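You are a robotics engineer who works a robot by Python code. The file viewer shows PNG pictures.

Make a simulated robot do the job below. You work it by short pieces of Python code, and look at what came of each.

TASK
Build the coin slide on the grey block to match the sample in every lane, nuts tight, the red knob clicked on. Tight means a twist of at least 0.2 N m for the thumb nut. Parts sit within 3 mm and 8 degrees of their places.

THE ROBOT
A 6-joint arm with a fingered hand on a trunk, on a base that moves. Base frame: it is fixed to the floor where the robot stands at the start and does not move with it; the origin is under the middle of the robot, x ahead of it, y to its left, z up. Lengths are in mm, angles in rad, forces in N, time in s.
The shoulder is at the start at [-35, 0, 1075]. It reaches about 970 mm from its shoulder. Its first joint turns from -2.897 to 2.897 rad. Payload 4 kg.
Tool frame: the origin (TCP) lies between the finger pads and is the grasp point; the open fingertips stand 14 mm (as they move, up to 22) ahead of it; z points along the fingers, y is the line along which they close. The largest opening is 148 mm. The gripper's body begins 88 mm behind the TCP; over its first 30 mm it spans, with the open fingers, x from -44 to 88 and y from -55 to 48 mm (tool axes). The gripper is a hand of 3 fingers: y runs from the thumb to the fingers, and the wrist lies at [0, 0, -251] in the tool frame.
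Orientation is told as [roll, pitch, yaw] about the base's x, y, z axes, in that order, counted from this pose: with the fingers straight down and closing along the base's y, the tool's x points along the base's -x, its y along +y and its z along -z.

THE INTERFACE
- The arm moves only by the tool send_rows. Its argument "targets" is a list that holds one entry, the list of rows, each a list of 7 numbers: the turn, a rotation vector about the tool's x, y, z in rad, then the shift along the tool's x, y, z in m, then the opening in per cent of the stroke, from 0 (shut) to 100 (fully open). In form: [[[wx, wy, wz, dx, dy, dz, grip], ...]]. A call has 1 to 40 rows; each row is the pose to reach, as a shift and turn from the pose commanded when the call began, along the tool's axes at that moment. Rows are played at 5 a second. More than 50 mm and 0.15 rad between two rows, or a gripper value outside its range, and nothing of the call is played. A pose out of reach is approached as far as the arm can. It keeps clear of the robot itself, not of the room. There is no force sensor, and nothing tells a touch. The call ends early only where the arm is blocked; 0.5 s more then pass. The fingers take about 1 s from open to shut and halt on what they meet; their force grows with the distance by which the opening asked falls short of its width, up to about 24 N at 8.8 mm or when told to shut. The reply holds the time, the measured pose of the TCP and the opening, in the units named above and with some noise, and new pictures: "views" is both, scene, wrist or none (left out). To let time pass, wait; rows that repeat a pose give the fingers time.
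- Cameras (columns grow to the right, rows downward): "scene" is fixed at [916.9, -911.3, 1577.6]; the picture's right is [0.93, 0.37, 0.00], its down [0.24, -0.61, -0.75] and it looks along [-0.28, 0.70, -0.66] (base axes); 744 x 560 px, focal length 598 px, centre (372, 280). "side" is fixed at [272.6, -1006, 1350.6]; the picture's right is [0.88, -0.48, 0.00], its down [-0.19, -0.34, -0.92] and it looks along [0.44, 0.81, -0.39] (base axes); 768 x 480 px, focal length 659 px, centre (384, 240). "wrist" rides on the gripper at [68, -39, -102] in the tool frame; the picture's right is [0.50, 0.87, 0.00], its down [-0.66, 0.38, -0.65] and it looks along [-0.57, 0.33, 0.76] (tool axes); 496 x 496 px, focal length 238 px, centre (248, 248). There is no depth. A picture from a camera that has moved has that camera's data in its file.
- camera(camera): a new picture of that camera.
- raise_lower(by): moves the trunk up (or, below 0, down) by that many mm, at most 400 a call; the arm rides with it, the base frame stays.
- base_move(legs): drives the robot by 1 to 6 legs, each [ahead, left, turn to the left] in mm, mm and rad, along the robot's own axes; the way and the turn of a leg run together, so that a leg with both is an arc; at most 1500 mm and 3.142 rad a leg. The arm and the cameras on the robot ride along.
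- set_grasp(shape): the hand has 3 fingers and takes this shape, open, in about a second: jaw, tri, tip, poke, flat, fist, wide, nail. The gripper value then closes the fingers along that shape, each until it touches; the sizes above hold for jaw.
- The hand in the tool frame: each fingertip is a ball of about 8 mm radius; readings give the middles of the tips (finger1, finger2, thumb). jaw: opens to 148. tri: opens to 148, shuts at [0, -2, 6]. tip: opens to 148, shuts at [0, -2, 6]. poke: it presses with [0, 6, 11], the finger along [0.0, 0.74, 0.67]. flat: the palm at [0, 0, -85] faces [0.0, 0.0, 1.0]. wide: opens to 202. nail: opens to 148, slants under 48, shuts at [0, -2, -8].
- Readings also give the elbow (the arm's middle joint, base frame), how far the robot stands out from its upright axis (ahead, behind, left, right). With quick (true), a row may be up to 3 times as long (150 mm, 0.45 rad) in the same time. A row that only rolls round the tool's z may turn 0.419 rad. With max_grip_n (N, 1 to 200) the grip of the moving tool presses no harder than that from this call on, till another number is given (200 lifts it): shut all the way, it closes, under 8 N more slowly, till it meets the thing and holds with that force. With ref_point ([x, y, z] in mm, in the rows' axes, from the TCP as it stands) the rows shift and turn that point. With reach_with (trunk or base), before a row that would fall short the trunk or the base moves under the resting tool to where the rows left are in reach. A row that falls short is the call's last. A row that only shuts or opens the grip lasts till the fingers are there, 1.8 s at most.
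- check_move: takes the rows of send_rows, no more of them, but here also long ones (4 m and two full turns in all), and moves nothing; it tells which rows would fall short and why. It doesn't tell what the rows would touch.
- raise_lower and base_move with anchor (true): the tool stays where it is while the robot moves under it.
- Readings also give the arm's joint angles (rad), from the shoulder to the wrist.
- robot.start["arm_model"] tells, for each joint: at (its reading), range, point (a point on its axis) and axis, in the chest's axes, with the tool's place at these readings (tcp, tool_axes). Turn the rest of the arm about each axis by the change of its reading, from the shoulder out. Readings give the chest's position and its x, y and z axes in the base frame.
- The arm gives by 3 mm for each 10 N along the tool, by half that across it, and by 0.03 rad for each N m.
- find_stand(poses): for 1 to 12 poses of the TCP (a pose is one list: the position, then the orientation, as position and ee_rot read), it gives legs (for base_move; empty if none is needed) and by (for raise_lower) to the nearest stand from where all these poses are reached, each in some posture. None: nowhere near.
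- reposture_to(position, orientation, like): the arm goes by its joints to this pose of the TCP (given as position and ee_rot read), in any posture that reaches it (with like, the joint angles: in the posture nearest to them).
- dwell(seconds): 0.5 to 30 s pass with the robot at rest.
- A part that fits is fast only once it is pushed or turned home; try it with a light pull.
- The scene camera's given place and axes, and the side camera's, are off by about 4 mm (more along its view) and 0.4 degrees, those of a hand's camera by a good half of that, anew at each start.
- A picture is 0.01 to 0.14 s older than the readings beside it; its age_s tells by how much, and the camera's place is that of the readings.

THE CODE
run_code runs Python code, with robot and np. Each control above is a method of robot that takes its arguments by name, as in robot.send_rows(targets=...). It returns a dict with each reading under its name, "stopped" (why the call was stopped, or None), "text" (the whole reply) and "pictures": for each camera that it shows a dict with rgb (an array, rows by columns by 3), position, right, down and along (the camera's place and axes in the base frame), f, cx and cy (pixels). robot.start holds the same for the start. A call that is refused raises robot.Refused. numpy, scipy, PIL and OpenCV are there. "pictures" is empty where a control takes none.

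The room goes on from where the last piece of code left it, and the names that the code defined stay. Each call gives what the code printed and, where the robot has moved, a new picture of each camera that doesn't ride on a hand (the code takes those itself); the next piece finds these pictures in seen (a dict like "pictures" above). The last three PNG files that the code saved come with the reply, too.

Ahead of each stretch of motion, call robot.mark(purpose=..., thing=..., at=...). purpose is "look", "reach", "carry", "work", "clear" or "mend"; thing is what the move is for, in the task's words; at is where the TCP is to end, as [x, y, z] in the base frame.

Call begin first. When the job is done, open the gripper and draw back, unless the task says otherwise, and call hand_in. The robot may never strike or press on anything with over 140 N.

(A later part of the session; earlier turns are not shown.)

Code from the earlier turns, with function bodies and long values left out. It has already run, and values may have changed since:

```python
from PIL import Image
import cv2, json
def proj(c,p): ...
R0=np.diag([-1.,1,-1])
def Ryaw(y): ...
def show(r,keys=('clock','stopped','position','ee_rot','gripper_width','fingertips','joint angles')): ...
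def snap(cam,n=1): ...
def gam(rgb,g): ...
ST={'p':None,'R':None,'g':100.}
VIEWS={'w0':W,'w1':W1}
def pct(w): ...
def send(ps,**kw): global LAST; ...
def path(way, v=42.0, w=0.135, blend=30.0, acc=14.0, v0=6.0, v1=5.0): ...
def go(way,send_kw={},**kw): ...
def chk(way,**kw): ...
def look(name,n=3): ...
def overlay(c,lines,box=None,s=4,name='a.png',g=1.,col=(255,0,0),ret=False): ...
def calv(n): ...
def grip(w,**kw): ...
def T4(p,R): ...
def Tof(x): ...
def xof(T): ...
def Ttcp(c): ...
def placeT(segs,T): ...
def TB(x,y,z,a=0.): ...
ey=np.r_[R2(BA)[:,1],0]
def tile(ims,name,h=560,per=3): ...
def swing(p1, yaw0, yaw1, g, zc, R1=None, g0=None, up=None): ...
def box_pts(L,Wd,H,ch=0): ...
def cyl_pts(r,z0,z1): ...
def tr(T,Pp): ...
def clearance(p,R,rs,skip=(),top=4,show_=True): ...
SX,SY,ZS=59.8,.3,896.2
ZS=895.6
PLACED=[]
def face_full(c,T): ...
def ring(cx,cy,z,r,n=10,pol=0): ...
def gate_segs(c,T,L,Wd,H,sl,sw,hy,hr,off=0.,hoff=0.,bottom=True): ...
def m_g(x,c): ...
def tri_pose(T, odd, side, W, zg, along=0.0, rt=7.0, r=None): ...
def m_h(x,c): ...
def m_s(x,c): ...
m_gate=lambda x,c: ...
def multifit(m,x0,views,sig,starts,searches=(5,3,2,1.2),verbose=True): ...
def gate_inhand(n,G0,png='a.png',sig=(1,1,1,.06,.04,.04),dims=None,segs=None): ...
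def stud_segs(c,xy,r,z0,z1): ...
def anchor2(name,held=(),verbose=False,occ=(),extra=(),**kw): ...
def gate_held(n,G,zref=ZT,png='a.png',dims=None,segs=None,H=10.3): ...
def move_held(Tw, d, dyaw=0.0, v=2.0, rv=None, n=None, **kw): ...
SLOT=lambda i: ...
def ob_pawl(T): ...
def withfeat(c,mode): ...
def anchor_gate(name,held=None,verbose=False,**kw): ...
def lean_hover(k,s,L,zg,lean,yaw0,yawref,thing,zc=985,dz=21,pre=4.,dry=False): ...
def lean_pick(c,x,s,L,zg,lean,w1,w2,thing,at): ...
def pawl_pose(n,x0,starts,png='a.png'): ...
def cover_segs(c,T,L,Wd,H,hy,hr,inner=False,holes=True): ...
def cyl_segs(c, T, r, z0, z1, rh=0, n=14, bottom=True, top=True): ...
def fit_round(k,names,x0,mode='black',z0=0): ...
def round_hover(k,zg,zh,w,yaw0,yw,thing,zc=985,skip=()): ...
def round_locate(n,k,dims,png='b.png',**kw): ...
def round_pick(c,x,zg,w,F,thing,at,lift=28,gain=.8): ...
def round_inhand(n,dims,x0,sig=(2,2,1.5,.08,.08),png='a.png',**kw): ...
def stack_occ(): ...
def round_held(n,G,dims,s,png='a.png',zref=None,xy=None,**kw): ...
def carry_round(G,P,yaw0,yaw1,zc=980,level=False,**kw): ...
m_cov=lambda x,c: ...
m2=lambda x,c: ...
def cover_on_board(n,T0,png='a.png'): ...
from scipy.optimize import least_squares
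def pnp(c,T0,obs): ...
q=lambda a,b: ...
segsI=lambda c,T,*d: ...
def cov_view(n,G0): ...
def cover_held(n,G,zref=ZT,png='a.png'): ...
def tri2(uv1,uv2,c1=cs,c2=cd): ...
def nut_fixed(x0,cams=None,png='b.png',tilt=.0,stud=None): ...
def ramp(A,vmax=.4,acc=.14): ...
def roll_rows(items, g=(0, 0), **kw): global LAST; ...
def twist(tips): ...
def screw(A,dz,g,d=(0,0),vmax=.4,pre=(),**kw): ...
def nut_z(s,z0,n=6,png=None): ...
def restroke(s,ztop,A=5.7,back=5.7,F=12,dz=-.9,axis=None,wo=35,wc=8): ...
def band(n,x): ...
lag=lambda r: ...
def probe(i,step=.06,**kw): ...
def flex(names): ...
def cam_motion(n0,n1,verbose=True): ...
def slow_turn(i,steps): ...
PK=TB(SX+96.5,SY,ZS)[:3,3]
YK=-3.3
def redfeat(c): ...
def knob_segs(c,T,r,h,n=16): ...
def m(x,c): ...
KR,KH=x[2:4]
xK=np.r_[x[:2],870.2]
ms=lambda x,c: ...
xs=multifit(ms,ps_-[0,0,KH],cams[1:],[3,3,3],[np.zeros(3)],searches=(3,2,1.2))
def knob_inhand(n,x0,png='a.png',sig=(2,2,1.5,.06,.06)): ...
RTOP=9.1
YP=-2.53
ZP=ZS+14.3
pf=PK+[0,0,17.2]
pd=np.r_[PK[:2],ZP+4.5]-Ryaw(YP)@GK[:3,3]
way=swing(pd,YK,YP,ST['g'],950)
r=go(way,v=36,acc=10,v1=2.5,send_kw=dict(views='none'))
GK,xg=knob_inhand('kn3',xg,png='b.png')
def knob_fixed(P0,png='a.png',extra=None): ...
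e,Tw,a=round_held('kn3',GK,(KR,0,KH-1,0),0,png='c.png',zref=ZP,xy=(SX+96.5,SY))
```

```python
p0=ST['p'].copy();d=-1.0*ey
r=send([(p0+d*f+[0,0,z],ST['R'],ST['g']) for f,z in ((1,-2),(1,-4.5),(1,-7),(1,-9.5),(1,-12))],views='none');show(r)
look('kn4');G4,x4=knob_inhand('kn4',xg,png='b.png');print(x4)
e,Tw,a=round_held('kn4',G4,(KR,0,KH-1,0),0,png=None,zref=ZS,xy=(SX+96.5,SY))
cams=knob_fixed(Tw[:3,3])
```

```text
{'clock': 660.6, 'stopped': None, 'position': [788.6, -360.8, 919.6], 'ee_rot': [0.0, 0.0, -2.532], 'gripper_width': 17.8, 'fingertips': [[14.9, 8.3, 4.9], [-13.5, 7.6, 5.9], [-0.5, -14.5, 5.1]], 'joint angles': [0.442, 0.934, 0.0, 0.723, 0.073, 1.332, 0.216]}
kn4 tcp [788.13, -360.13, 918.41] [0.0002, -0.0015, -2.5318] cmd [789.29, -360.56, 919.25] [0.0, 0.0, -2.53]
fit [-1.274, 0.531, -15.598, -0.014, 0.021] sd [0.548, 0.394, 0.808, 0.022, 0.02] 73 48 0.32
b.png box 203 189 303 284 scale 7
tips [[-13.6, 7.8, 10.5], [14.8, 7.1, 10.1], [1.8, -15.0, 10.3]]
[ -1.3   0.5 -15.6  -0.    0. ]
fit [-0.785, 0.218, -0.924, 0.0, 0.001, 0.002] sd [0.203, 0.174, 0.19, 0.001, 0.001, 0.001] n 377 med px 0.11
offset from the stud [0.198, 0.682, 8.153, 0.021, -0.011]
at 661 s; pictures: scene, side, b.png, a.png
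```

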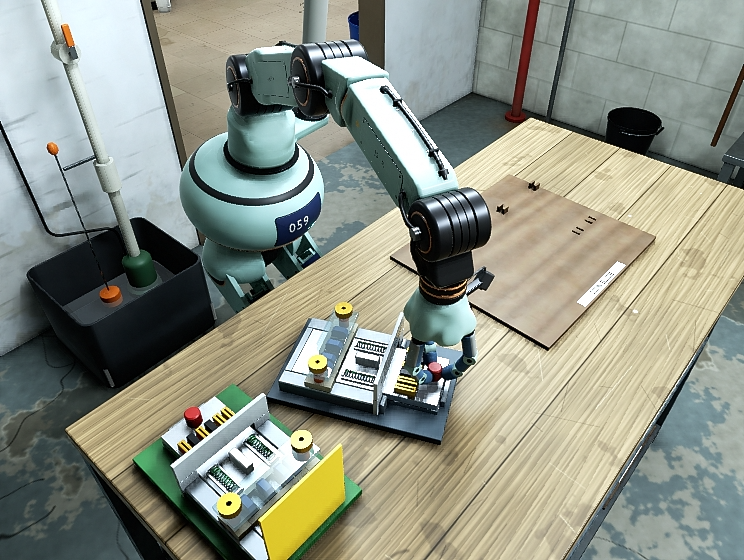

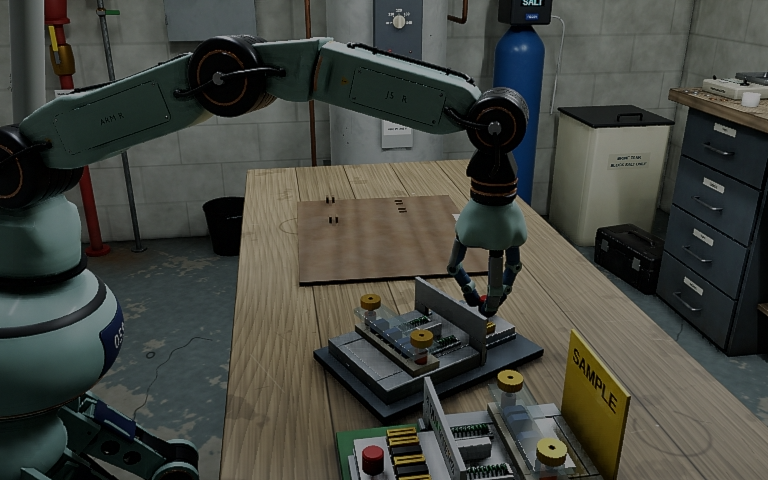

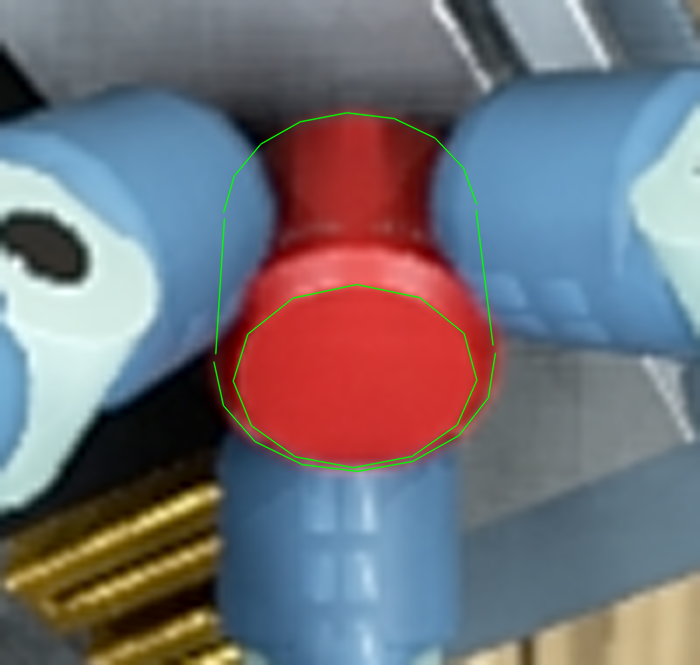

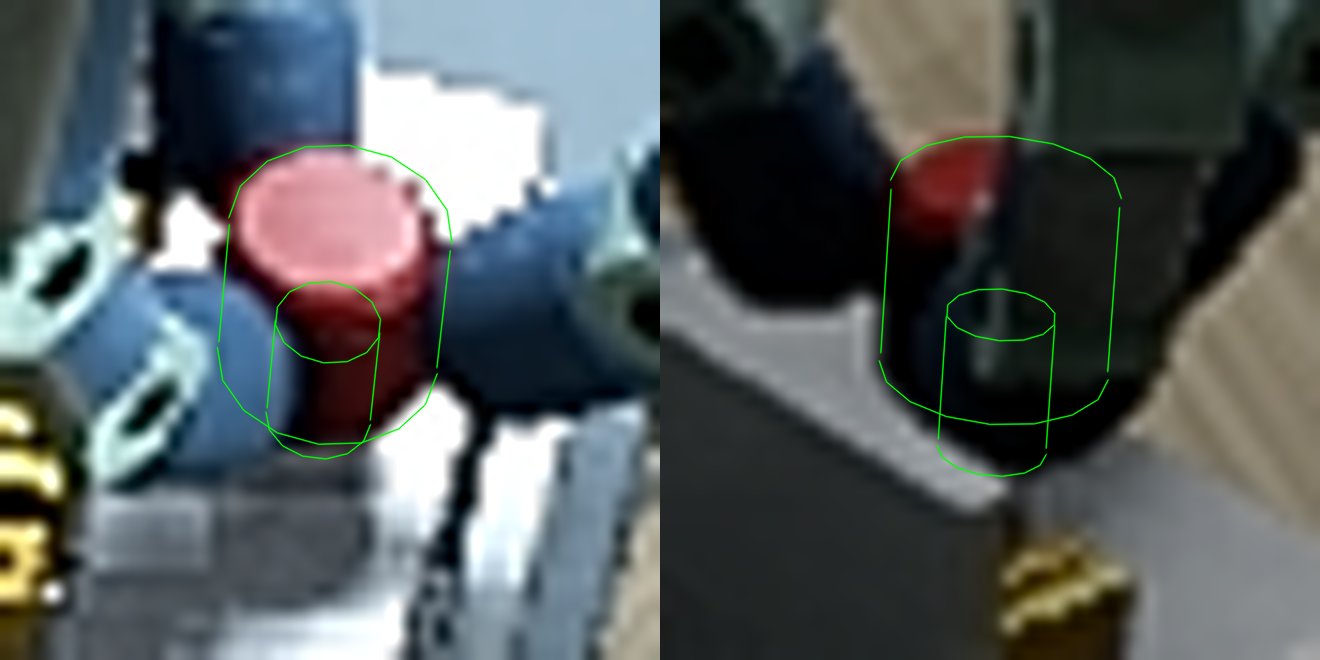

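```python
robot.mark(purpose='work',thing='red knob',at=(ST['p']-[0,0,8]).round(1).tolist())
p0=ST['p'].copy();d=-.3*ey
r=send([(p0+d+[0,0,z],ST['R'],ST['g']) for z in (-2,-4,-6,-8,-9.5,-11)],views='none',max_grip_n=20);show(r)
look('kn5');G5,x5=knob_inhand('kn5',xg,png='b.png',sig=(1,1,3,.03,.03));print(x5)
e,Tw,a=round_held('kn5',G5,(KR,0,KH-1,0),0,png=None,zref=ZS,xy=(SX+96.5,SY))
cams=knob_fixed(PK+[0,0,.5])
```

```text
{'clock': 662.0, 'stopped': None, 'position': [788.9, -362.5, 910.2], 'ee_rot': [0.002, 0.0, -2.533], 'gripper_width': 18.7, 'fingertips': [[14.4, 8.1, 4.6], [-12.3, 8.0, 5.5], [-0.5, -14.4, 5.0]], 'joint angles': [0.44, 0.941, 0.0, 0.735, 0.073, 1.312, 0.218]}
kn5 tcp [788.87, -360.52, 910.56] [0.002, -0.0012, -2.533] cmd [789.32, -360.86, 908.25] [0.0, 0.0, -2.53]
fit [-0.664, 1.373, -15.325, -0.008, -0.002] sd [0.491, 0.356, 0.743, 0.02, 0.017] 73 51 0.27
b.png box 204 191 304 286 scale 7
tips [[-13.7, 6.7, 10.8], [13.0, 6.7, 9.9], [1.2, -15.8, 10.2]]
[ -0.7   1.4 -15.3  -0.   -0. ]
fit [-0.33, -0.531, -0.192, -0.0, 0.001, 0.001] sd [0.187, 0.161, 0.175, 0.001, 0.001, 0.001] n 399 med px 0.13
offset from the stud [0.232, -0.216, -0.194, 0.004, 0.006]
at 662 s; pictures: scene, side, b.png, a.png
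```

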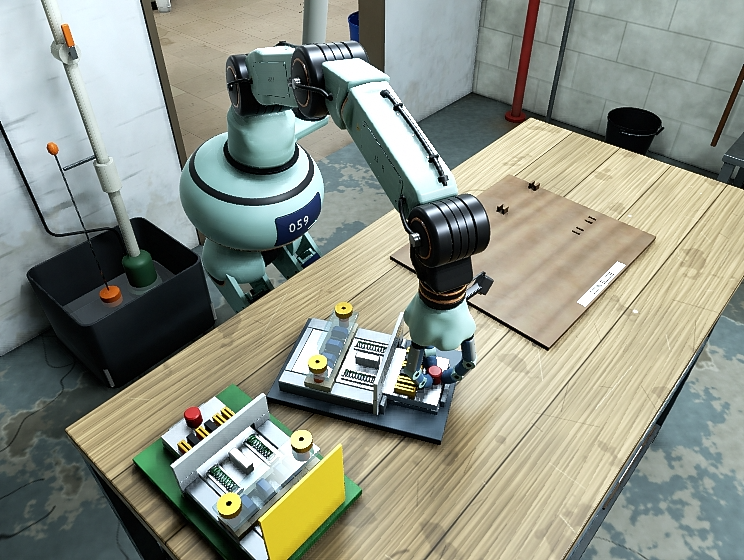

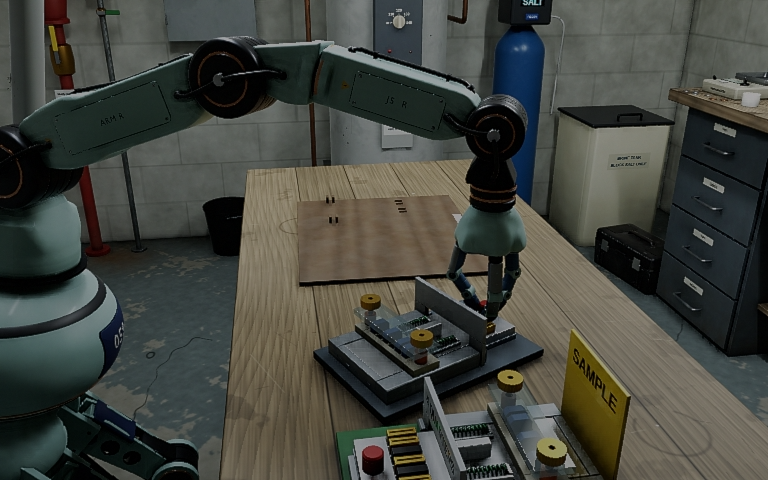

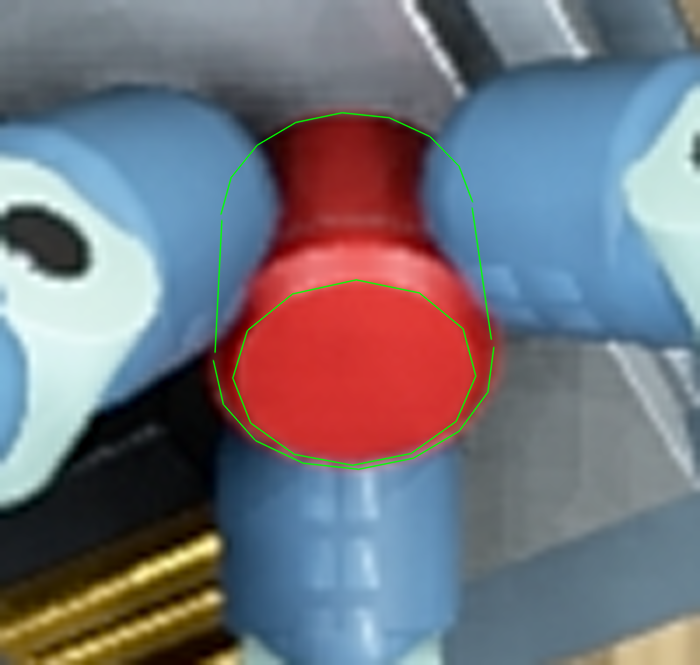

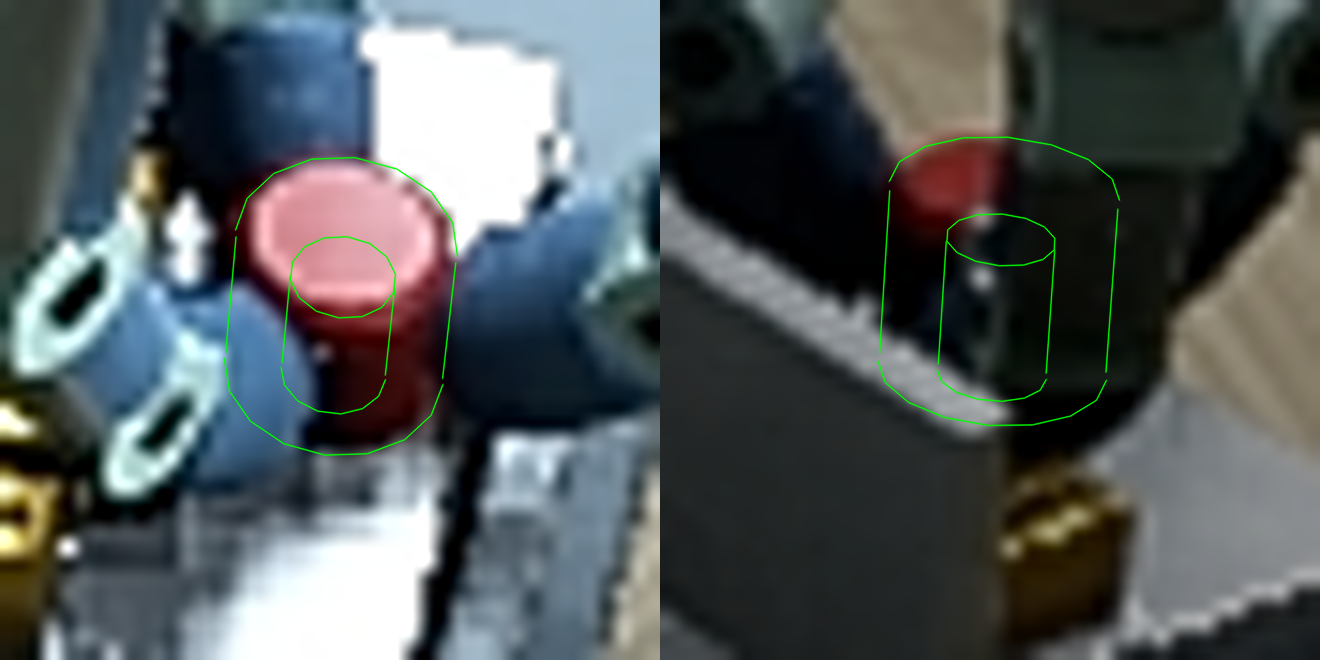

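```python
def knob_top(c):
    # middle of the lit top face in the scene camera, as a height on the post's axis
    f=(c['rgbf'] if 'rgbf' in c else c['rgb']).astype(float);u,v=proj(c,PK+[0,0,20.5]);X,Y=np.meshgrid(np.arange(int(u)-10,int(u)+11),np.arange(int(v)-10,int(v)+11))
    R_,G_=f[Y,X,0],f[Y,X,1];w=np.clip((R_-140)/50,0,1)*np.clip((R_-G_-18)/15,0,1)*(((X+.5-u)/7.8)**2+((Y+.5-v)/8.5)**2<=1)
    uv=np.array([((X+.5)*w).sum(),((Y+.5)*w).sum()])/w.sum();q=least_squares(lambda z:proj(c,np.r_[PK[:2],z])-uv,[916.]);return round(q.x[0],2),q.fun.round(2).tolist(),round(w.sum(),1)
print('before',knob_top(cams[0]))
p0=ST['p'].copy()
r=send([(p0+[0,0,z],ST['R'],ST['g']) for z in (-1.5,-3,-4.5,-4.5)],views='none',max_grip_n=24);show(r)
look('kn6');G6,x6=knob_inhand('kn6',x5,png='b.png',sig=(1,1,3,.03,.03));print(x6)
e,Tw,a=round_held('kn6',G6,(KR,0,KH-1,0),0,png=None,zref=ZS,xy=(SX+96.5,SY))
cams=knob_fixed(PK+[0,0,.5]);print('after',knob_top(cams[0]));cam_motion('kn5','kn6')
```

```text
before (np.float64(916.25), [0.16, 0.02], np.float64(89.3))
{'clock': 662.8, 'stopped': None, 'position': [788.6, -360.7, 909.4], 'ee_rot': [0.005, 0.0, -2.535], 'gripper_width': 18.9, 'fingertips': [[14.4, 8.1, 4.6], [-12.3, 8.0, 5.5], [-0.4, -13.8, 3.1]], 'joint angles': [0.44, 0.941, 0.0, 0.738, 0.073, 1.307, 0.218]}
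kn6 tcp [788.23, -359.65, 909.5] [0.0058, 0.0004, -2.5329] cmd [789.32, -360.86, 903.75] [0.0, 0.0, -2.53]
fit [-0.598, 1.56, -14.655, -0.01, -0.002] sd [0.481, 0.347, 0.732, 0.02, 0.016] 75 59 0.29
b.png box 204 192 304 287 scale 7
tips [[-13.8, 6.6, 10.1], [12.9, 6.5, 9.2], [1.0, -15.3, 11.4]]
[ -0.6   1.6 -14.7  -0.   -0. ]
fit [-0.862, 0.152, -0.444, 0.0, 0.001, 0.001] sd [0.186, 0.159, 0.175, 0.001, 0.001, 0.001] n 392 med px 0.13
offset from the stud [0.236, -0.244, -0.319, 0.003, 0.003]
after (np.float64(916.12), [0.16, 0.02], np.float64(89.2))
kn5 -> kn6 shift [-0.1, 0.14, -0.72] turn [-0.0015, -0.0028, 0.0001] sd [0.0001, 0.0002, 0.0001] 175 0.09
at 663 s; pictures: scene, side, b.png, a.png
```

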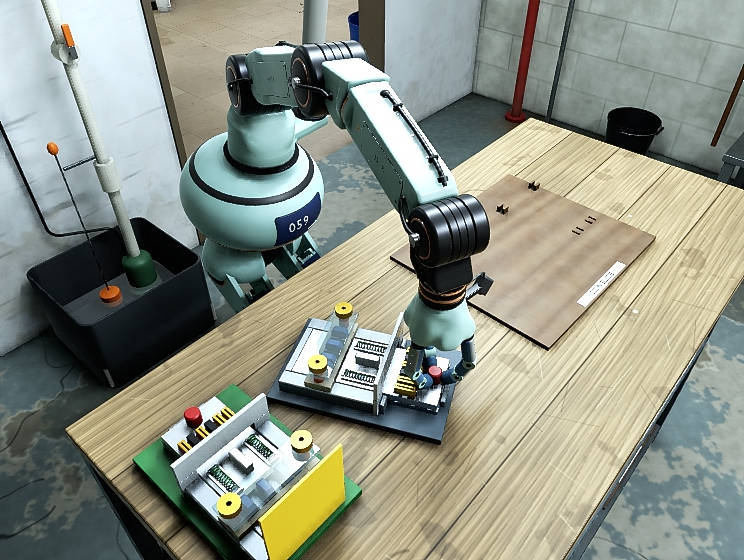

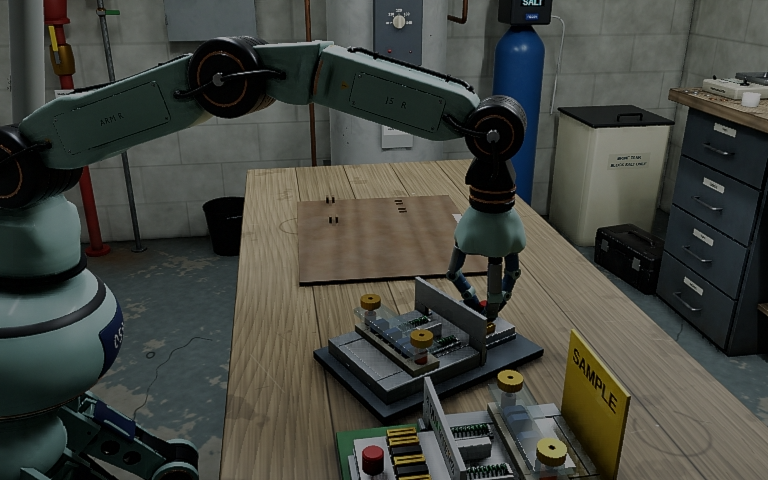

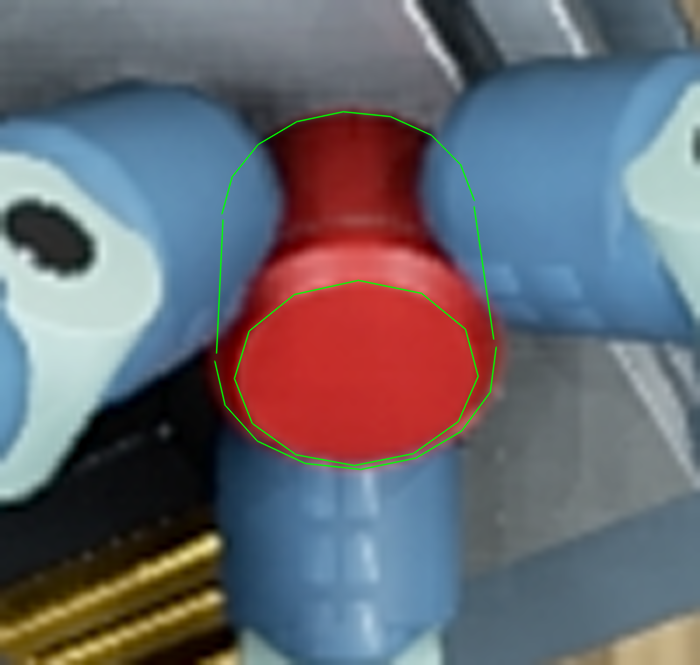

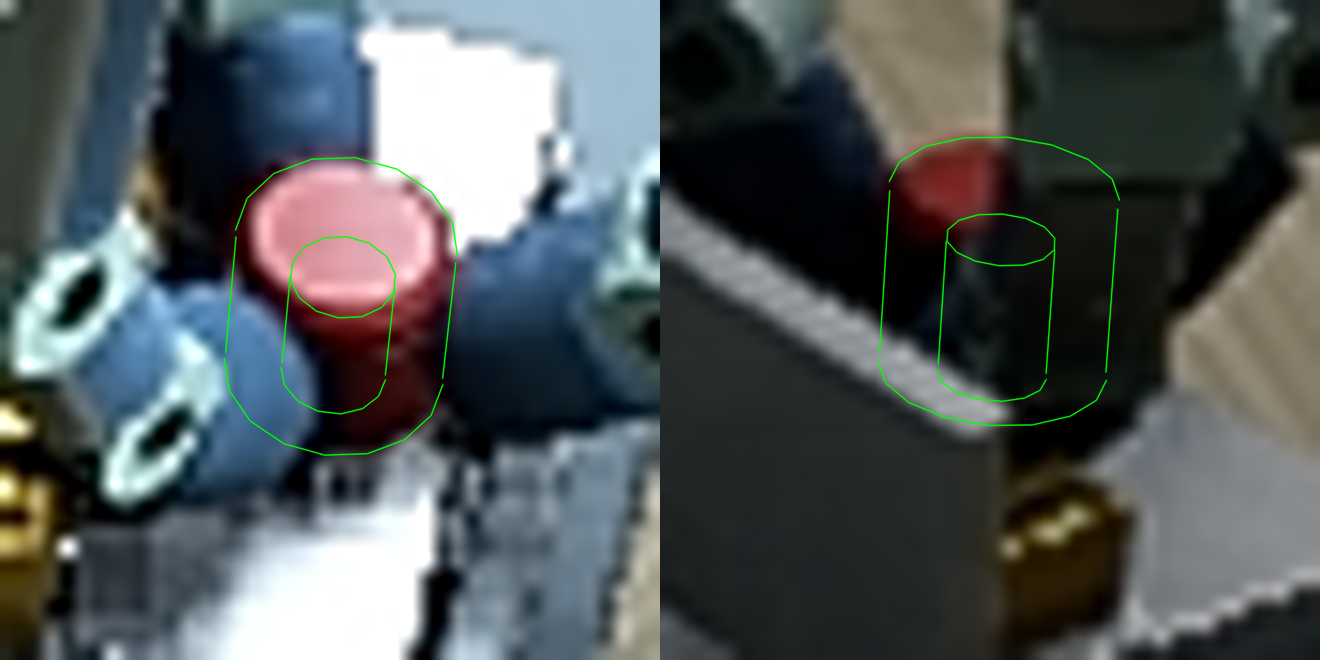

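```python
p0=ST['p'].copy()
r=send([(np.r_[p0[:2],z],ST['R'],ST['g']) for z in (906.5,909,911,912.5,913.5)],views='none');show(r)
look('kn7');G7,x7=knob_inhand('kn7',x6,png=None,sig=(1,1,3,.03,.03));print(x7)
e,Tw,a=round_held('kn7',G7,(KR,0,KH-1,0),0,png=None,zref=ZS,xy=(SX+96.5,SY))
cams7=[redfeat(calv(snap('scene',6))),redfeat(calv(snap('side',6)))];print('pulled',knob_top(cams7[0]));cam_motion('kn6','kn7')
ims=[]
for cc in (cams,cams7):
    for k in cc:
        u,v=proj(k,PK+[0,0,0]);ims.append(overlay(k,[[P,Q] for P,Q,q in knob_segs(k,T4(PK+[0,0,.5],np.eye(3)),KR,KH)+placeT([((110.1,-44.6,0),(110.1,44.6,0),0),((110.1,-44.6,0),(40,-44.6,0),0)],TB(SX,SY,ZS))],box=(u-45,v-35,u+40,v+45),s=8,ret=True,col=(0,255,0),g=.9))
tile(ims,'a.png',h=680,per=2)
```

```text
{'clock': 664.1, 'stopped': None, 'position': [789.0, -361.5, 913.1], 'ee_rot': [0.0, 0.003, -2.534], 'gripper_width': 18.9, 'fingertips': [[14.4, 8.1, 4.6], [-12.3, 8.0, 5.5], [-0.3, -14.5, 4.9]], 'joint angles': [0.442, 0.944, 0.0, 0.721, 0.073, 1.325, 0.216]}
kn7 tcp [787.75, -360.88, 912.93] [0.0004, -0.0017, -2.5343] cmd [789.32, -360.86, 913.5] [0.0, 0.0, -2.53]
fit [-0.648, 1.454, -15.588, -0.013, 0.003] sd [0.482, 0.354, 0.745, 0.02, 0.016] 73 55 0.27
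tips [[-13.7, 6.7, 11.0], [13.0, 6.6, 10.2], [1.0, -15.9, 10.5]]
[ -0.6   1.5 -15.6  -0.    0. ]
fit [-1.507, 0.329, 1.698, 0.0, 0.001, 0.0] sd [0.2, 0.197, 0.281, 0.001, 0.001, 0.001] n 344 med px 0.16
offset from the stud [0.359, -1.485, 0.022, 0.011, 0.004]
pulled (np.float64(916.07), [0.16, 0.02], np.float64(89.4))
kn6 -> kn7 shift [0.53, -1.69, 2.69] turn [0.0029, 0.0071, 0.0] sd [0.0006, 0.0012, 0.0004] 187 0.3
at 664 s; pictures: scene, side, a.png
```

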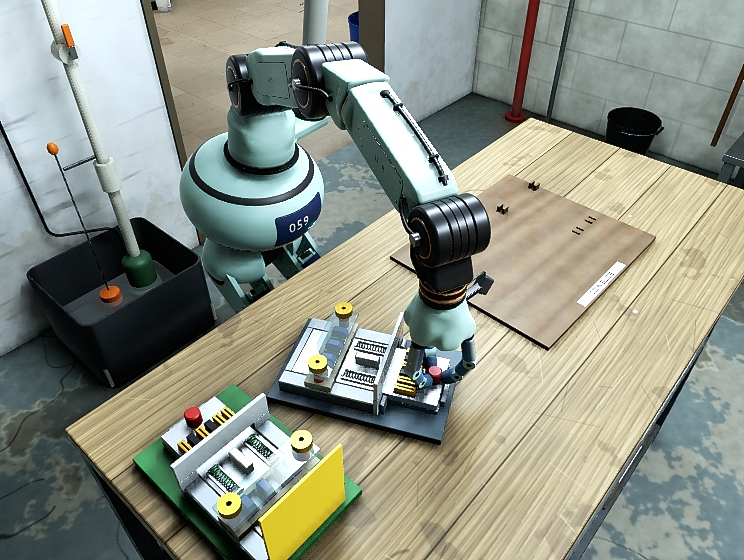

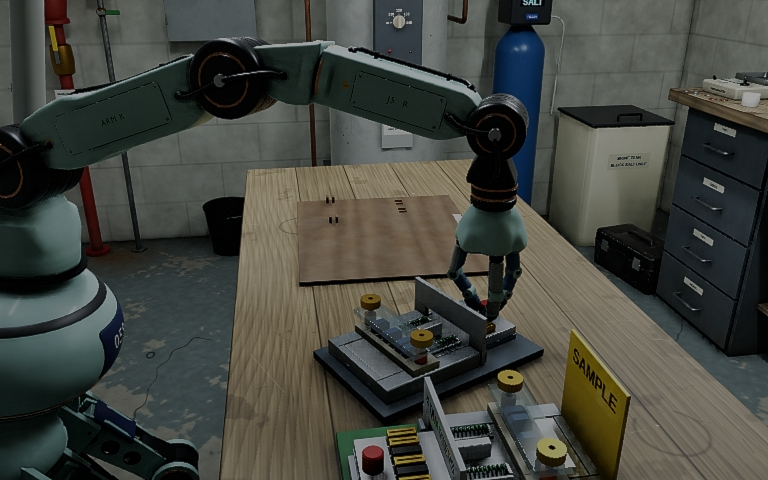

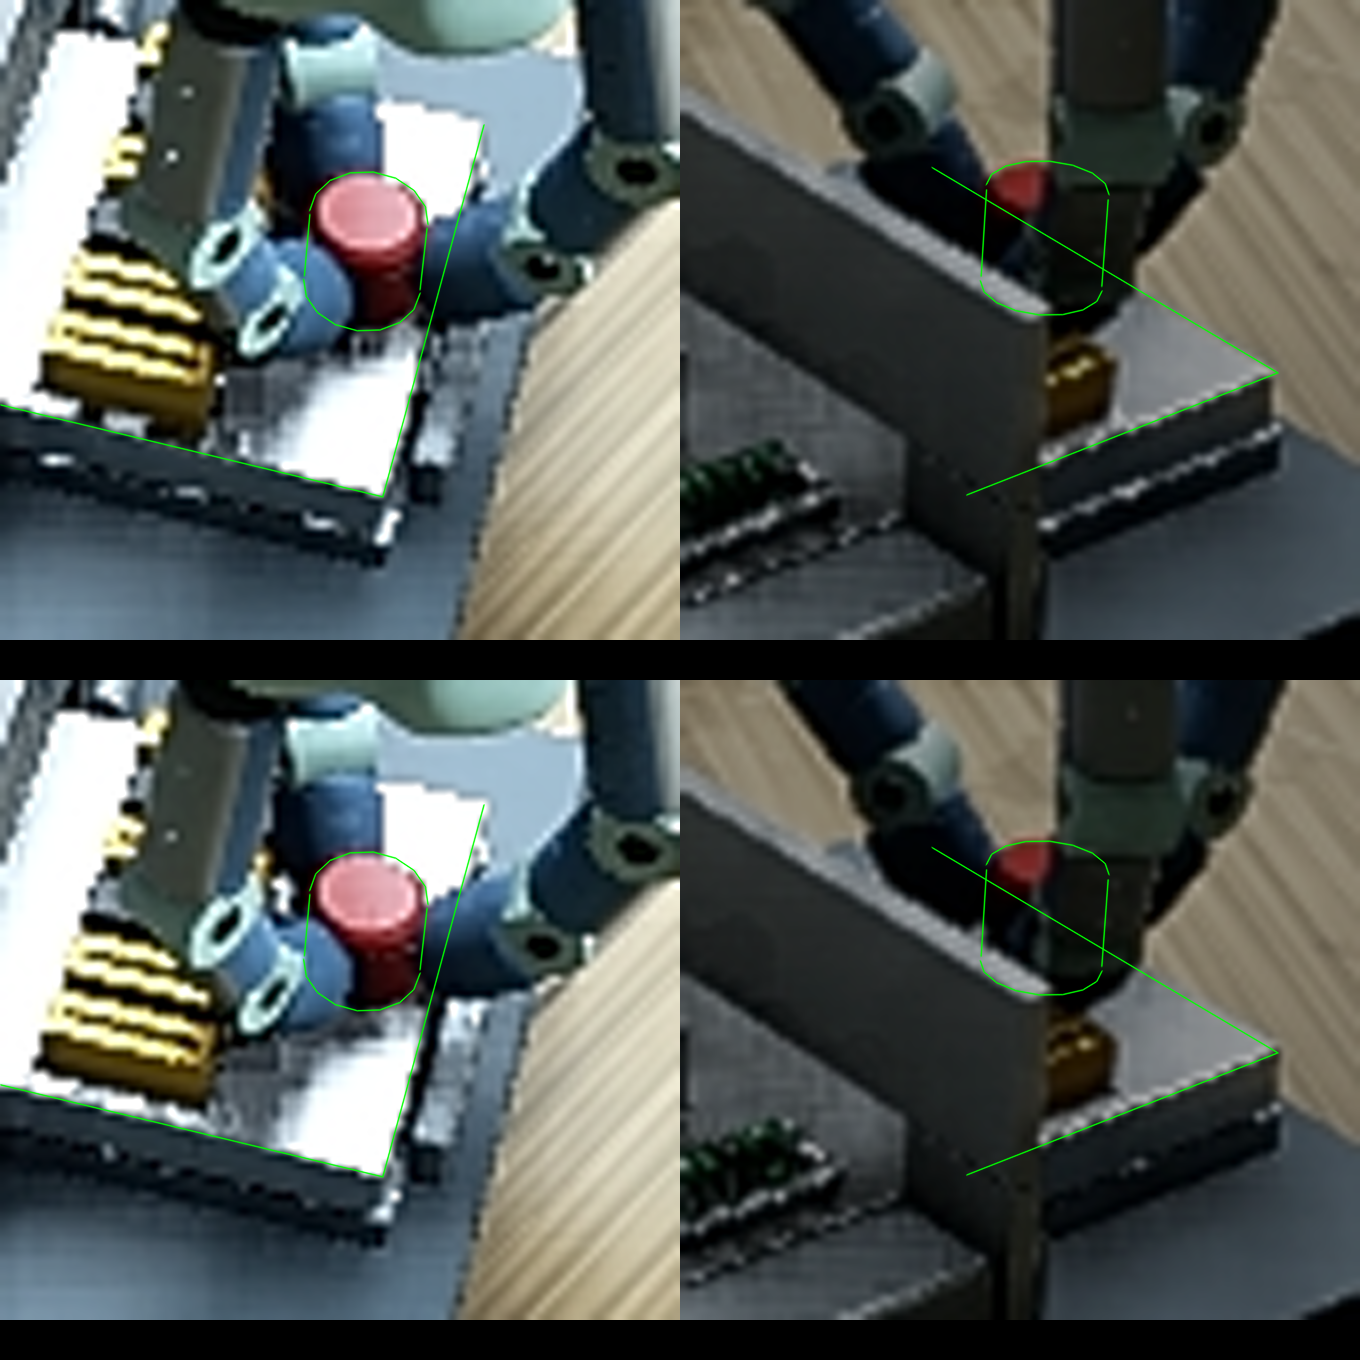

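```python
def slide_rel(n,png=None):
    c=calv(n);Tt=Ttcp(VIEWS[n]);Z=TB(SX+96.5,SY,ZS);hf=110.1-96.5;hw=44.6
    c['occl']=[tr(Tt@GK,cyl_pts(12.5,-1,22)),tr(TB(88.6,.5,874.2,np.pi/2),box_pts(145,8,72))]
    def m(x,c):
        T=Z@Tof(np.r_[x[:3],0,x[3],x[4]]);S_=[((-58,hw,0),(hf,hw,0),0),((hf,-hw,0),(hf,hw,0),0),((-58,-hw,0),(hf,-hw,0),0)]
        S_=placeT(S_,T)
        for P_,d in PLACED:
            if abs(xof(np.linalg.inv(Z)@P_)[1])>15:
                Tb=T@np.linalg.inv(Z)@P_;S_+=placeT([((-d[0]/2+1,k*d[1]/2,d[2]),(d[0]/2-1,k*d[1]/2,d[2]),0) for k in(-1,1)]+[((k*d[0]/2,-d[1]/2+1,d[2]),(k*d[0]/2,d[1]/2-1,d[2]),0) for k in (-1,1)],Tb)
        return S_
    x=multifit(m,np.zeros(5),[c],[3,3,3,.008,.008],[np.zeros(5),[-1,0,1,0,0],[-1,-1,2,0,0]],searches=(3,2,1.2))
    im=overlay(c,[[P,Q] for P,Q,p in m(x,c)],box=(130,110,340,320),s=4,ret=True,col=(0,255,0))
    return Z@Tof(np.r_[x[:3],0,x[3],x[4]]),im
ims=[]
for n,G in (('kn5',G5),('kn6',G6),('kn7',G7)):
    T,im=slide_rel(n);print(n,'knob foot on the slide',tr(np.linalg.inv(T)@Ttcp(VIEWS[n])@G,[[0,0,0]]).round(2).tolist());ims.append(im)
tile(ims[1:],'a.png',h=840,per=2)
a_=calv('kn6')['rgb'].astype(float).mean(-1);b_=calv('kn7')['rgb'].astype(float).mean(-1)
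im=np.dstack([a_,b_,b_]).astype(np.uint8)[60:340,80:380];Image.fromarray(cv2.resize(im,None,fx=4,fy=4,interpolation=cv2.INTER_CUBIC)).save('b.png')
```

```text
fit [0.52, -0.65, -0.375, -0.001, -0.001] sd [0.162, 0.141, 0.361, 0.007, 0.003] 161 122 0.13
kn5 knob foot on the slide [[-0.64, -0.11, 0.01]]
fit [0.009, 0.118, -0.58, -0.001, -0.001] sd [0.161, 0.14, 0.364, 0.007, 0.003] 160 116 0.13
kn6 knob foot on the slide [[-0.61, -0.17, -0.16]]
fit [-0.457, -0.939, 1.876, -0.002, -0.007] sd [0.154, 0.13, 0.311, 0.007, 0.003] 158 139 0.13
kn7 knob foot on the slide [[-0.78, -0.07, -0.13]]
at 664 s; pictures: a.png, b.png
```

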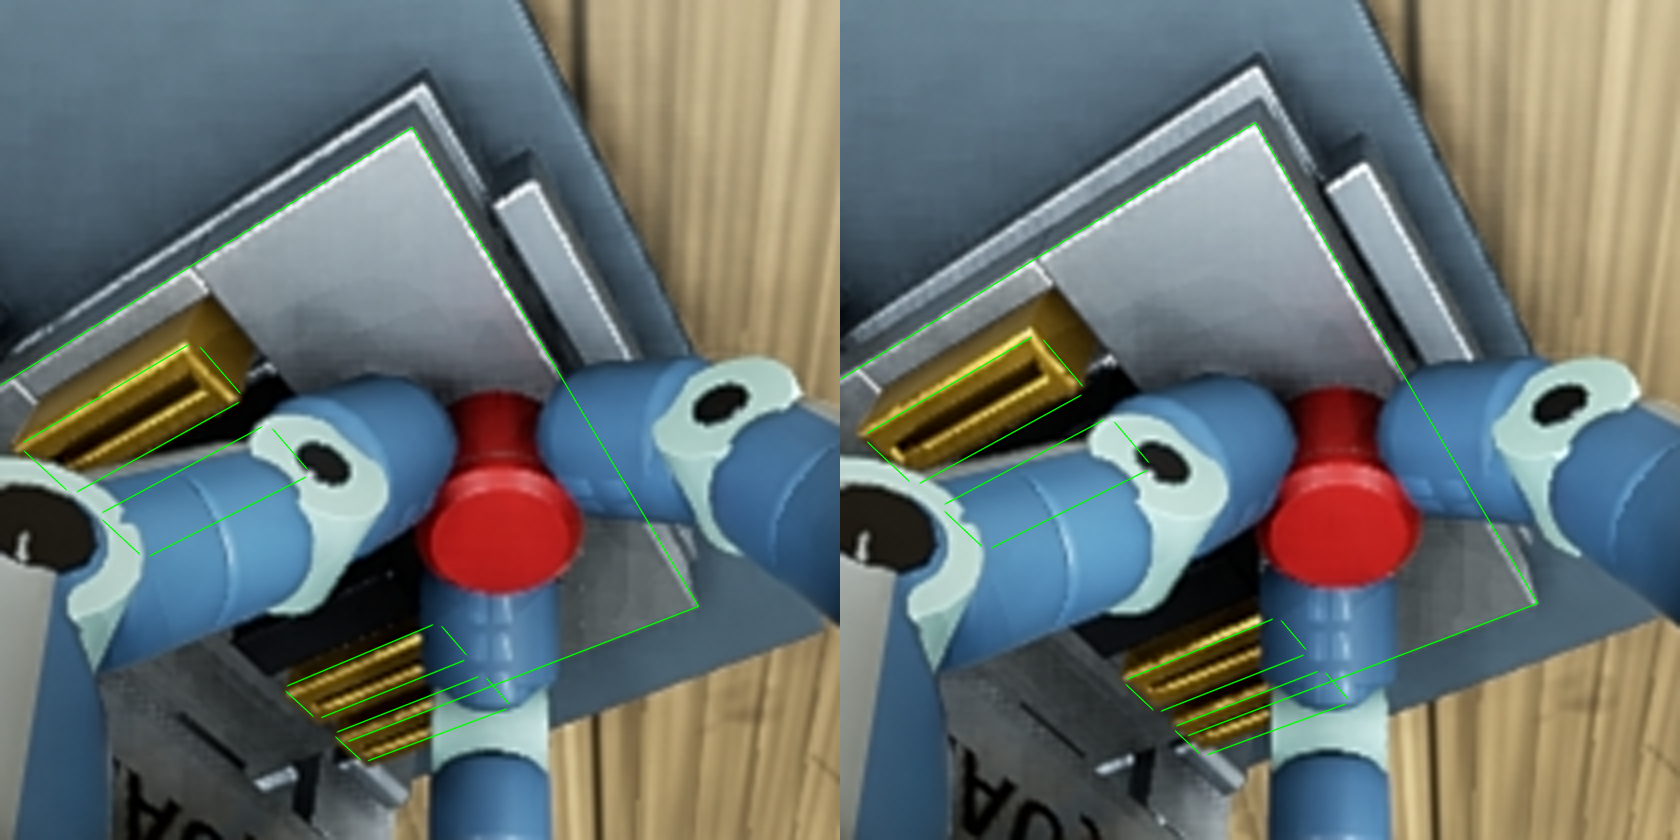

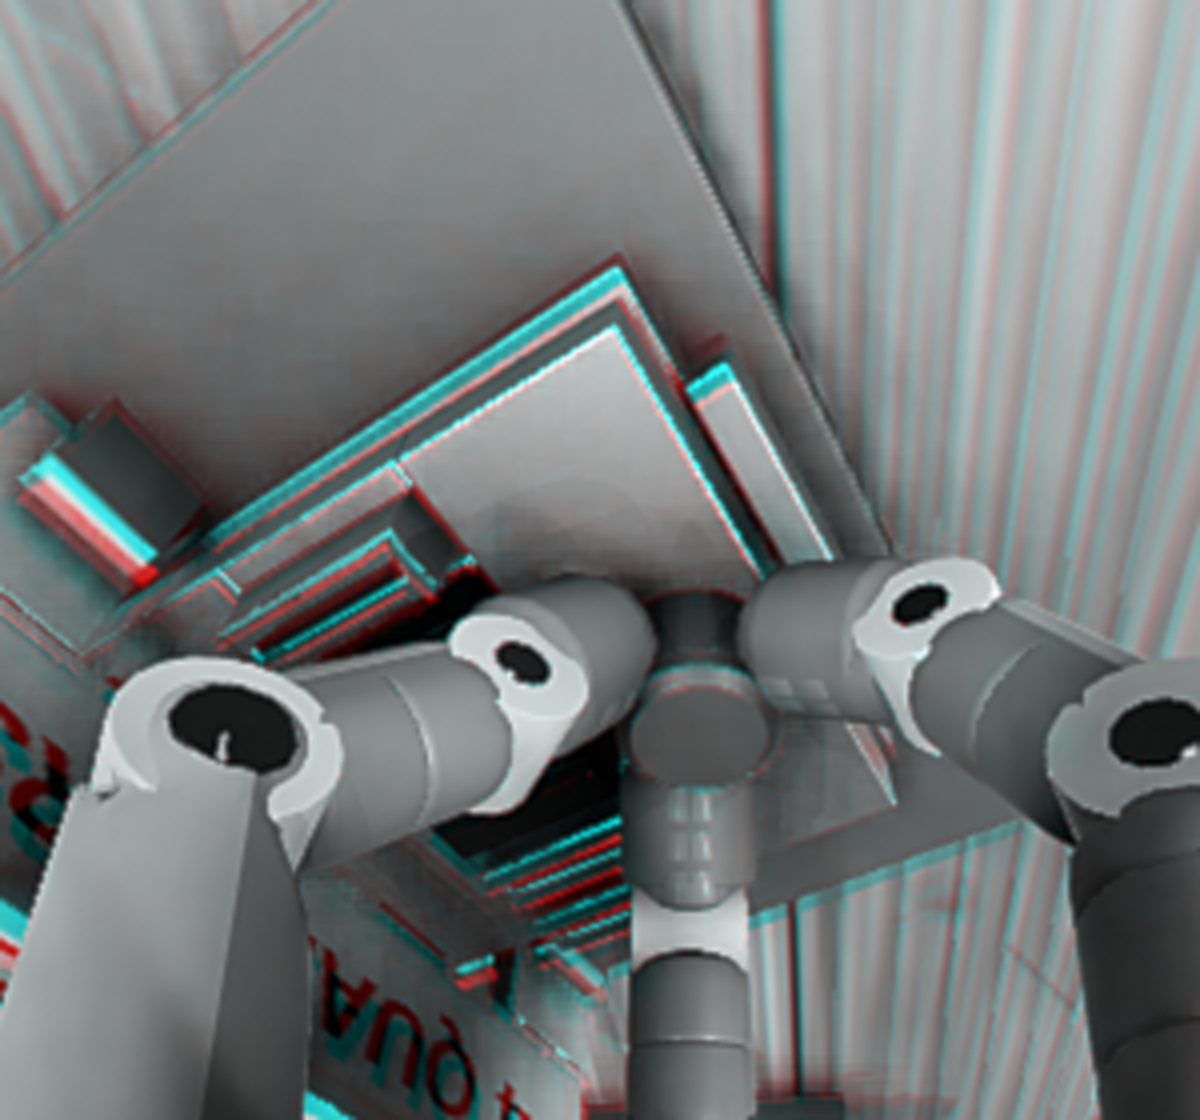

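```python
p0=ST['p'].copy();q=p0+.9*ey
r=send([(np.r_[(p0+.6*ey)[:2],912.],ST['R'],ST['g']),(np.r_[q[:2],910.6],ST['R'],ST['g']),(np.r_[q[:2],909.8],ST['R'],ST['g'])],views='none');show(r)
pe=np.array([640.,-190.,1090.])
robot.mark(purpose='clear',thing='red knob',at=pe.tolist())
r=grip(24,views='none');show(r)
way=[(np.r_[q[:2],945.],ST['R'],ST['g']),(np.r_[q[:2]+[-8,8],1000.],ST['R'],pct(70)),(pe,Ryaw(-2.0),100.)]
kw=dict(v=38,blend=20,acc=11,v0=4,v1=4);chk(way,**kw)
ps=path(way,**kw);print([clearance(p,R,g*1.48/2+8,skip=('slide','post','knob'),show_=False)[0] for p,R,g in ps][:8])
r=go(way,send_kw=dict(views='none'),**kw);show(r)
```

```text
{'clock': 664.8, 'stopped': None, 'position': [789.0, -360.8, 910.9], 'ee_rot': [0.002, 0.003, -2.534], 'gripper_width': 18.9, 'fingertips': [[14.4, 8.1, 4.6], [-12.3, 8.0, 5.5], [0.0, -13.5, 3.7]], 'joint angles': [0.44, 0.941, 0.0, 0.735, 0.073, 1.311, 0.218]}
{'clock': 665.6, 'stopped': None, 'position': [788.5, -360.4, 910.9], 'ee_rot': [0.002, 0.001, -2.534], 'gripper_width': 23.2, 'fingertips': [[17.0, 9.7, 5.0], [-14.9, 10.3, 4.8], [0.0, -15.8, 5.3]], 'joint angles': [0.44, 0.941, 0.0, 0.735, 0.073, 1.312, 0.218]}
14 every row is in reach
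fingertips at the last pose, as now bent (base frame): [[656.0, -179.0, 1085.0], [643.0, -208.0, 1085.0], [625.0, -183.0, 1085.0]]
[(-0.9, 'L2', 'f2'), (6.3, 'L2', 'f2'), (21.6, 'L2', 'f2'), (39.5, 'face', 'f2'), (49.8, 'face', 'f2'), (57.9, 'face', 'th'), (71.2, 'face', 'f2'), (87.3, 'face', 'f2')]
{'clock': 668.7, 'stopped': None, 'position': [639.2, -190.2, 1090.1], 'ee_rot': [0.0, 0.001, -2.002], 'gripper_width': 148.1, 'fingertips': [[71.0, 41.5, 6.0], [-71.3, 41.8, 5.9], [-0.2, -82.2, 5.0]], 'joint angles': [0.405, 0.105, 0.0, 1.667, 0.073, 1.216, -0.288]}
at 669 s; pictures: scene, side
```

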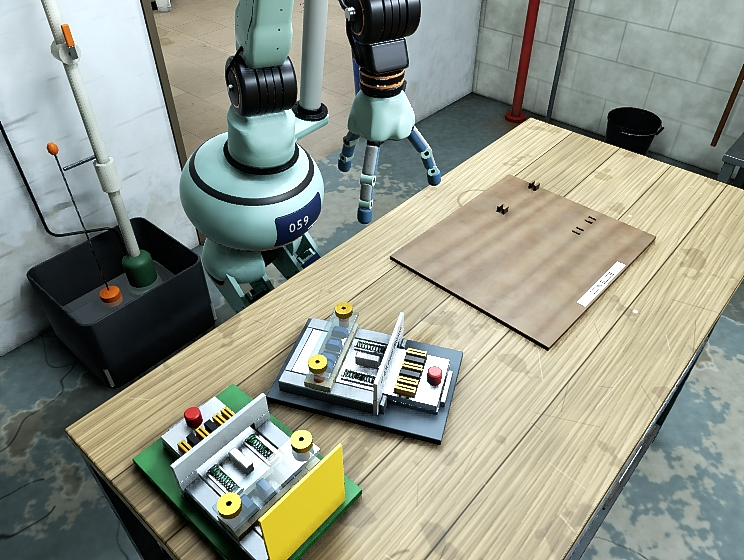

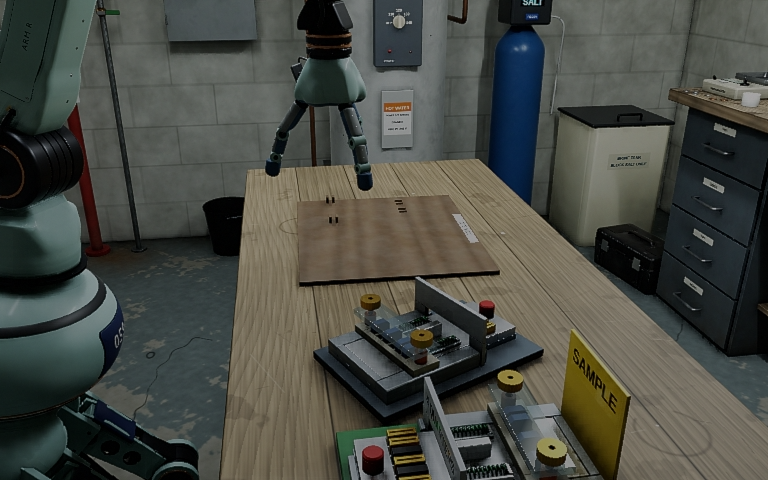

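```python
cs9=calv(snap('scene',8));cd9=calv(snap('side',8));look('end',4);cw=calv('end')
Bi=np.linalg.inv(TB(0,0,0))
for s in (-1,1): nut_fixed(TB(0,s*56,945.4)[:3,3],[cs9,cd9],png=None)
xk_=multifit(ms,PK+[0,0,.5],[redfeat(cs9),redfeat(cd9)],[3,3,3],[np.zeros(3)],searches=(3,2,1.2));print('knob foot in block frame',tr(Bi,[xk_]).round(2))
n1,n2=np.array([675.4,-550.,945.7]),np.array([638.1,-655.7,946.3]);o=(n1+n2)/2;ay=(n2-n1)/np.linalg.norm(n2-n1);TS=Tof([o[0],o[1],0,0,0,np.arctan2(ay[1],ay[0])-np.pi/2])
print('sample knob in its frame',tr(np.linalg.inv(TS),[xs]).round(2))
def rect(c,T,z,s=4.2):
    X,Y=np.meshgrid(np.arange(-70,185,1/s),np.arange(80,-80,-1/s));uv=proj(c,tr(T,np.c_[X.ravel(),Y.ravel(),np.full(X.size,z)]))-.5
    return cv2.remap(gam(c['rgb'],.9),uv[:,0].reshape(X.shape).astype(np.float32),uv[:,1].reshape(X.shape).astype(np.float32),cv2.INTER_CUBIC)
Image.fromarray(np.vstack([rect(cs9,TB(0,0,0),906.6),rect(cs9,TS,906.6)])).save('a.png')
overlay(cd9,[],box=(300,265,640,480),s=5,name='b.png',g=.7)
overlay(cs9,[],box=(260,290,475,450),s=7,name='c.png',g=1.1)
```

```text
end tcp [639.53, -189.55, 1090.3] [-0.0005, 0.0012, -2.0011] cmd [640.0, -190.0, 1090.0] [0.0, 0.0, -2.0]
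nut top in block frame [[-0.24, -55.55, 945.33]] res 0.01
nut top in block frame [[-0.17, 56.41, 945.17]] res 0.07
fit [790.046, -360.715, 895.439] sd [0.44, 0.783, 0.755] 46 40 0.26
knob foot in block frame [[156.2   0.1 895.4]]
sample knob in its frame [[156.7   0.3 896.1]]
b.png box 300 265 640 480 scale 5
c.png box 260 290 475 450 scale 7
at 669 s; pictures: a.png, b.png, c.png
```

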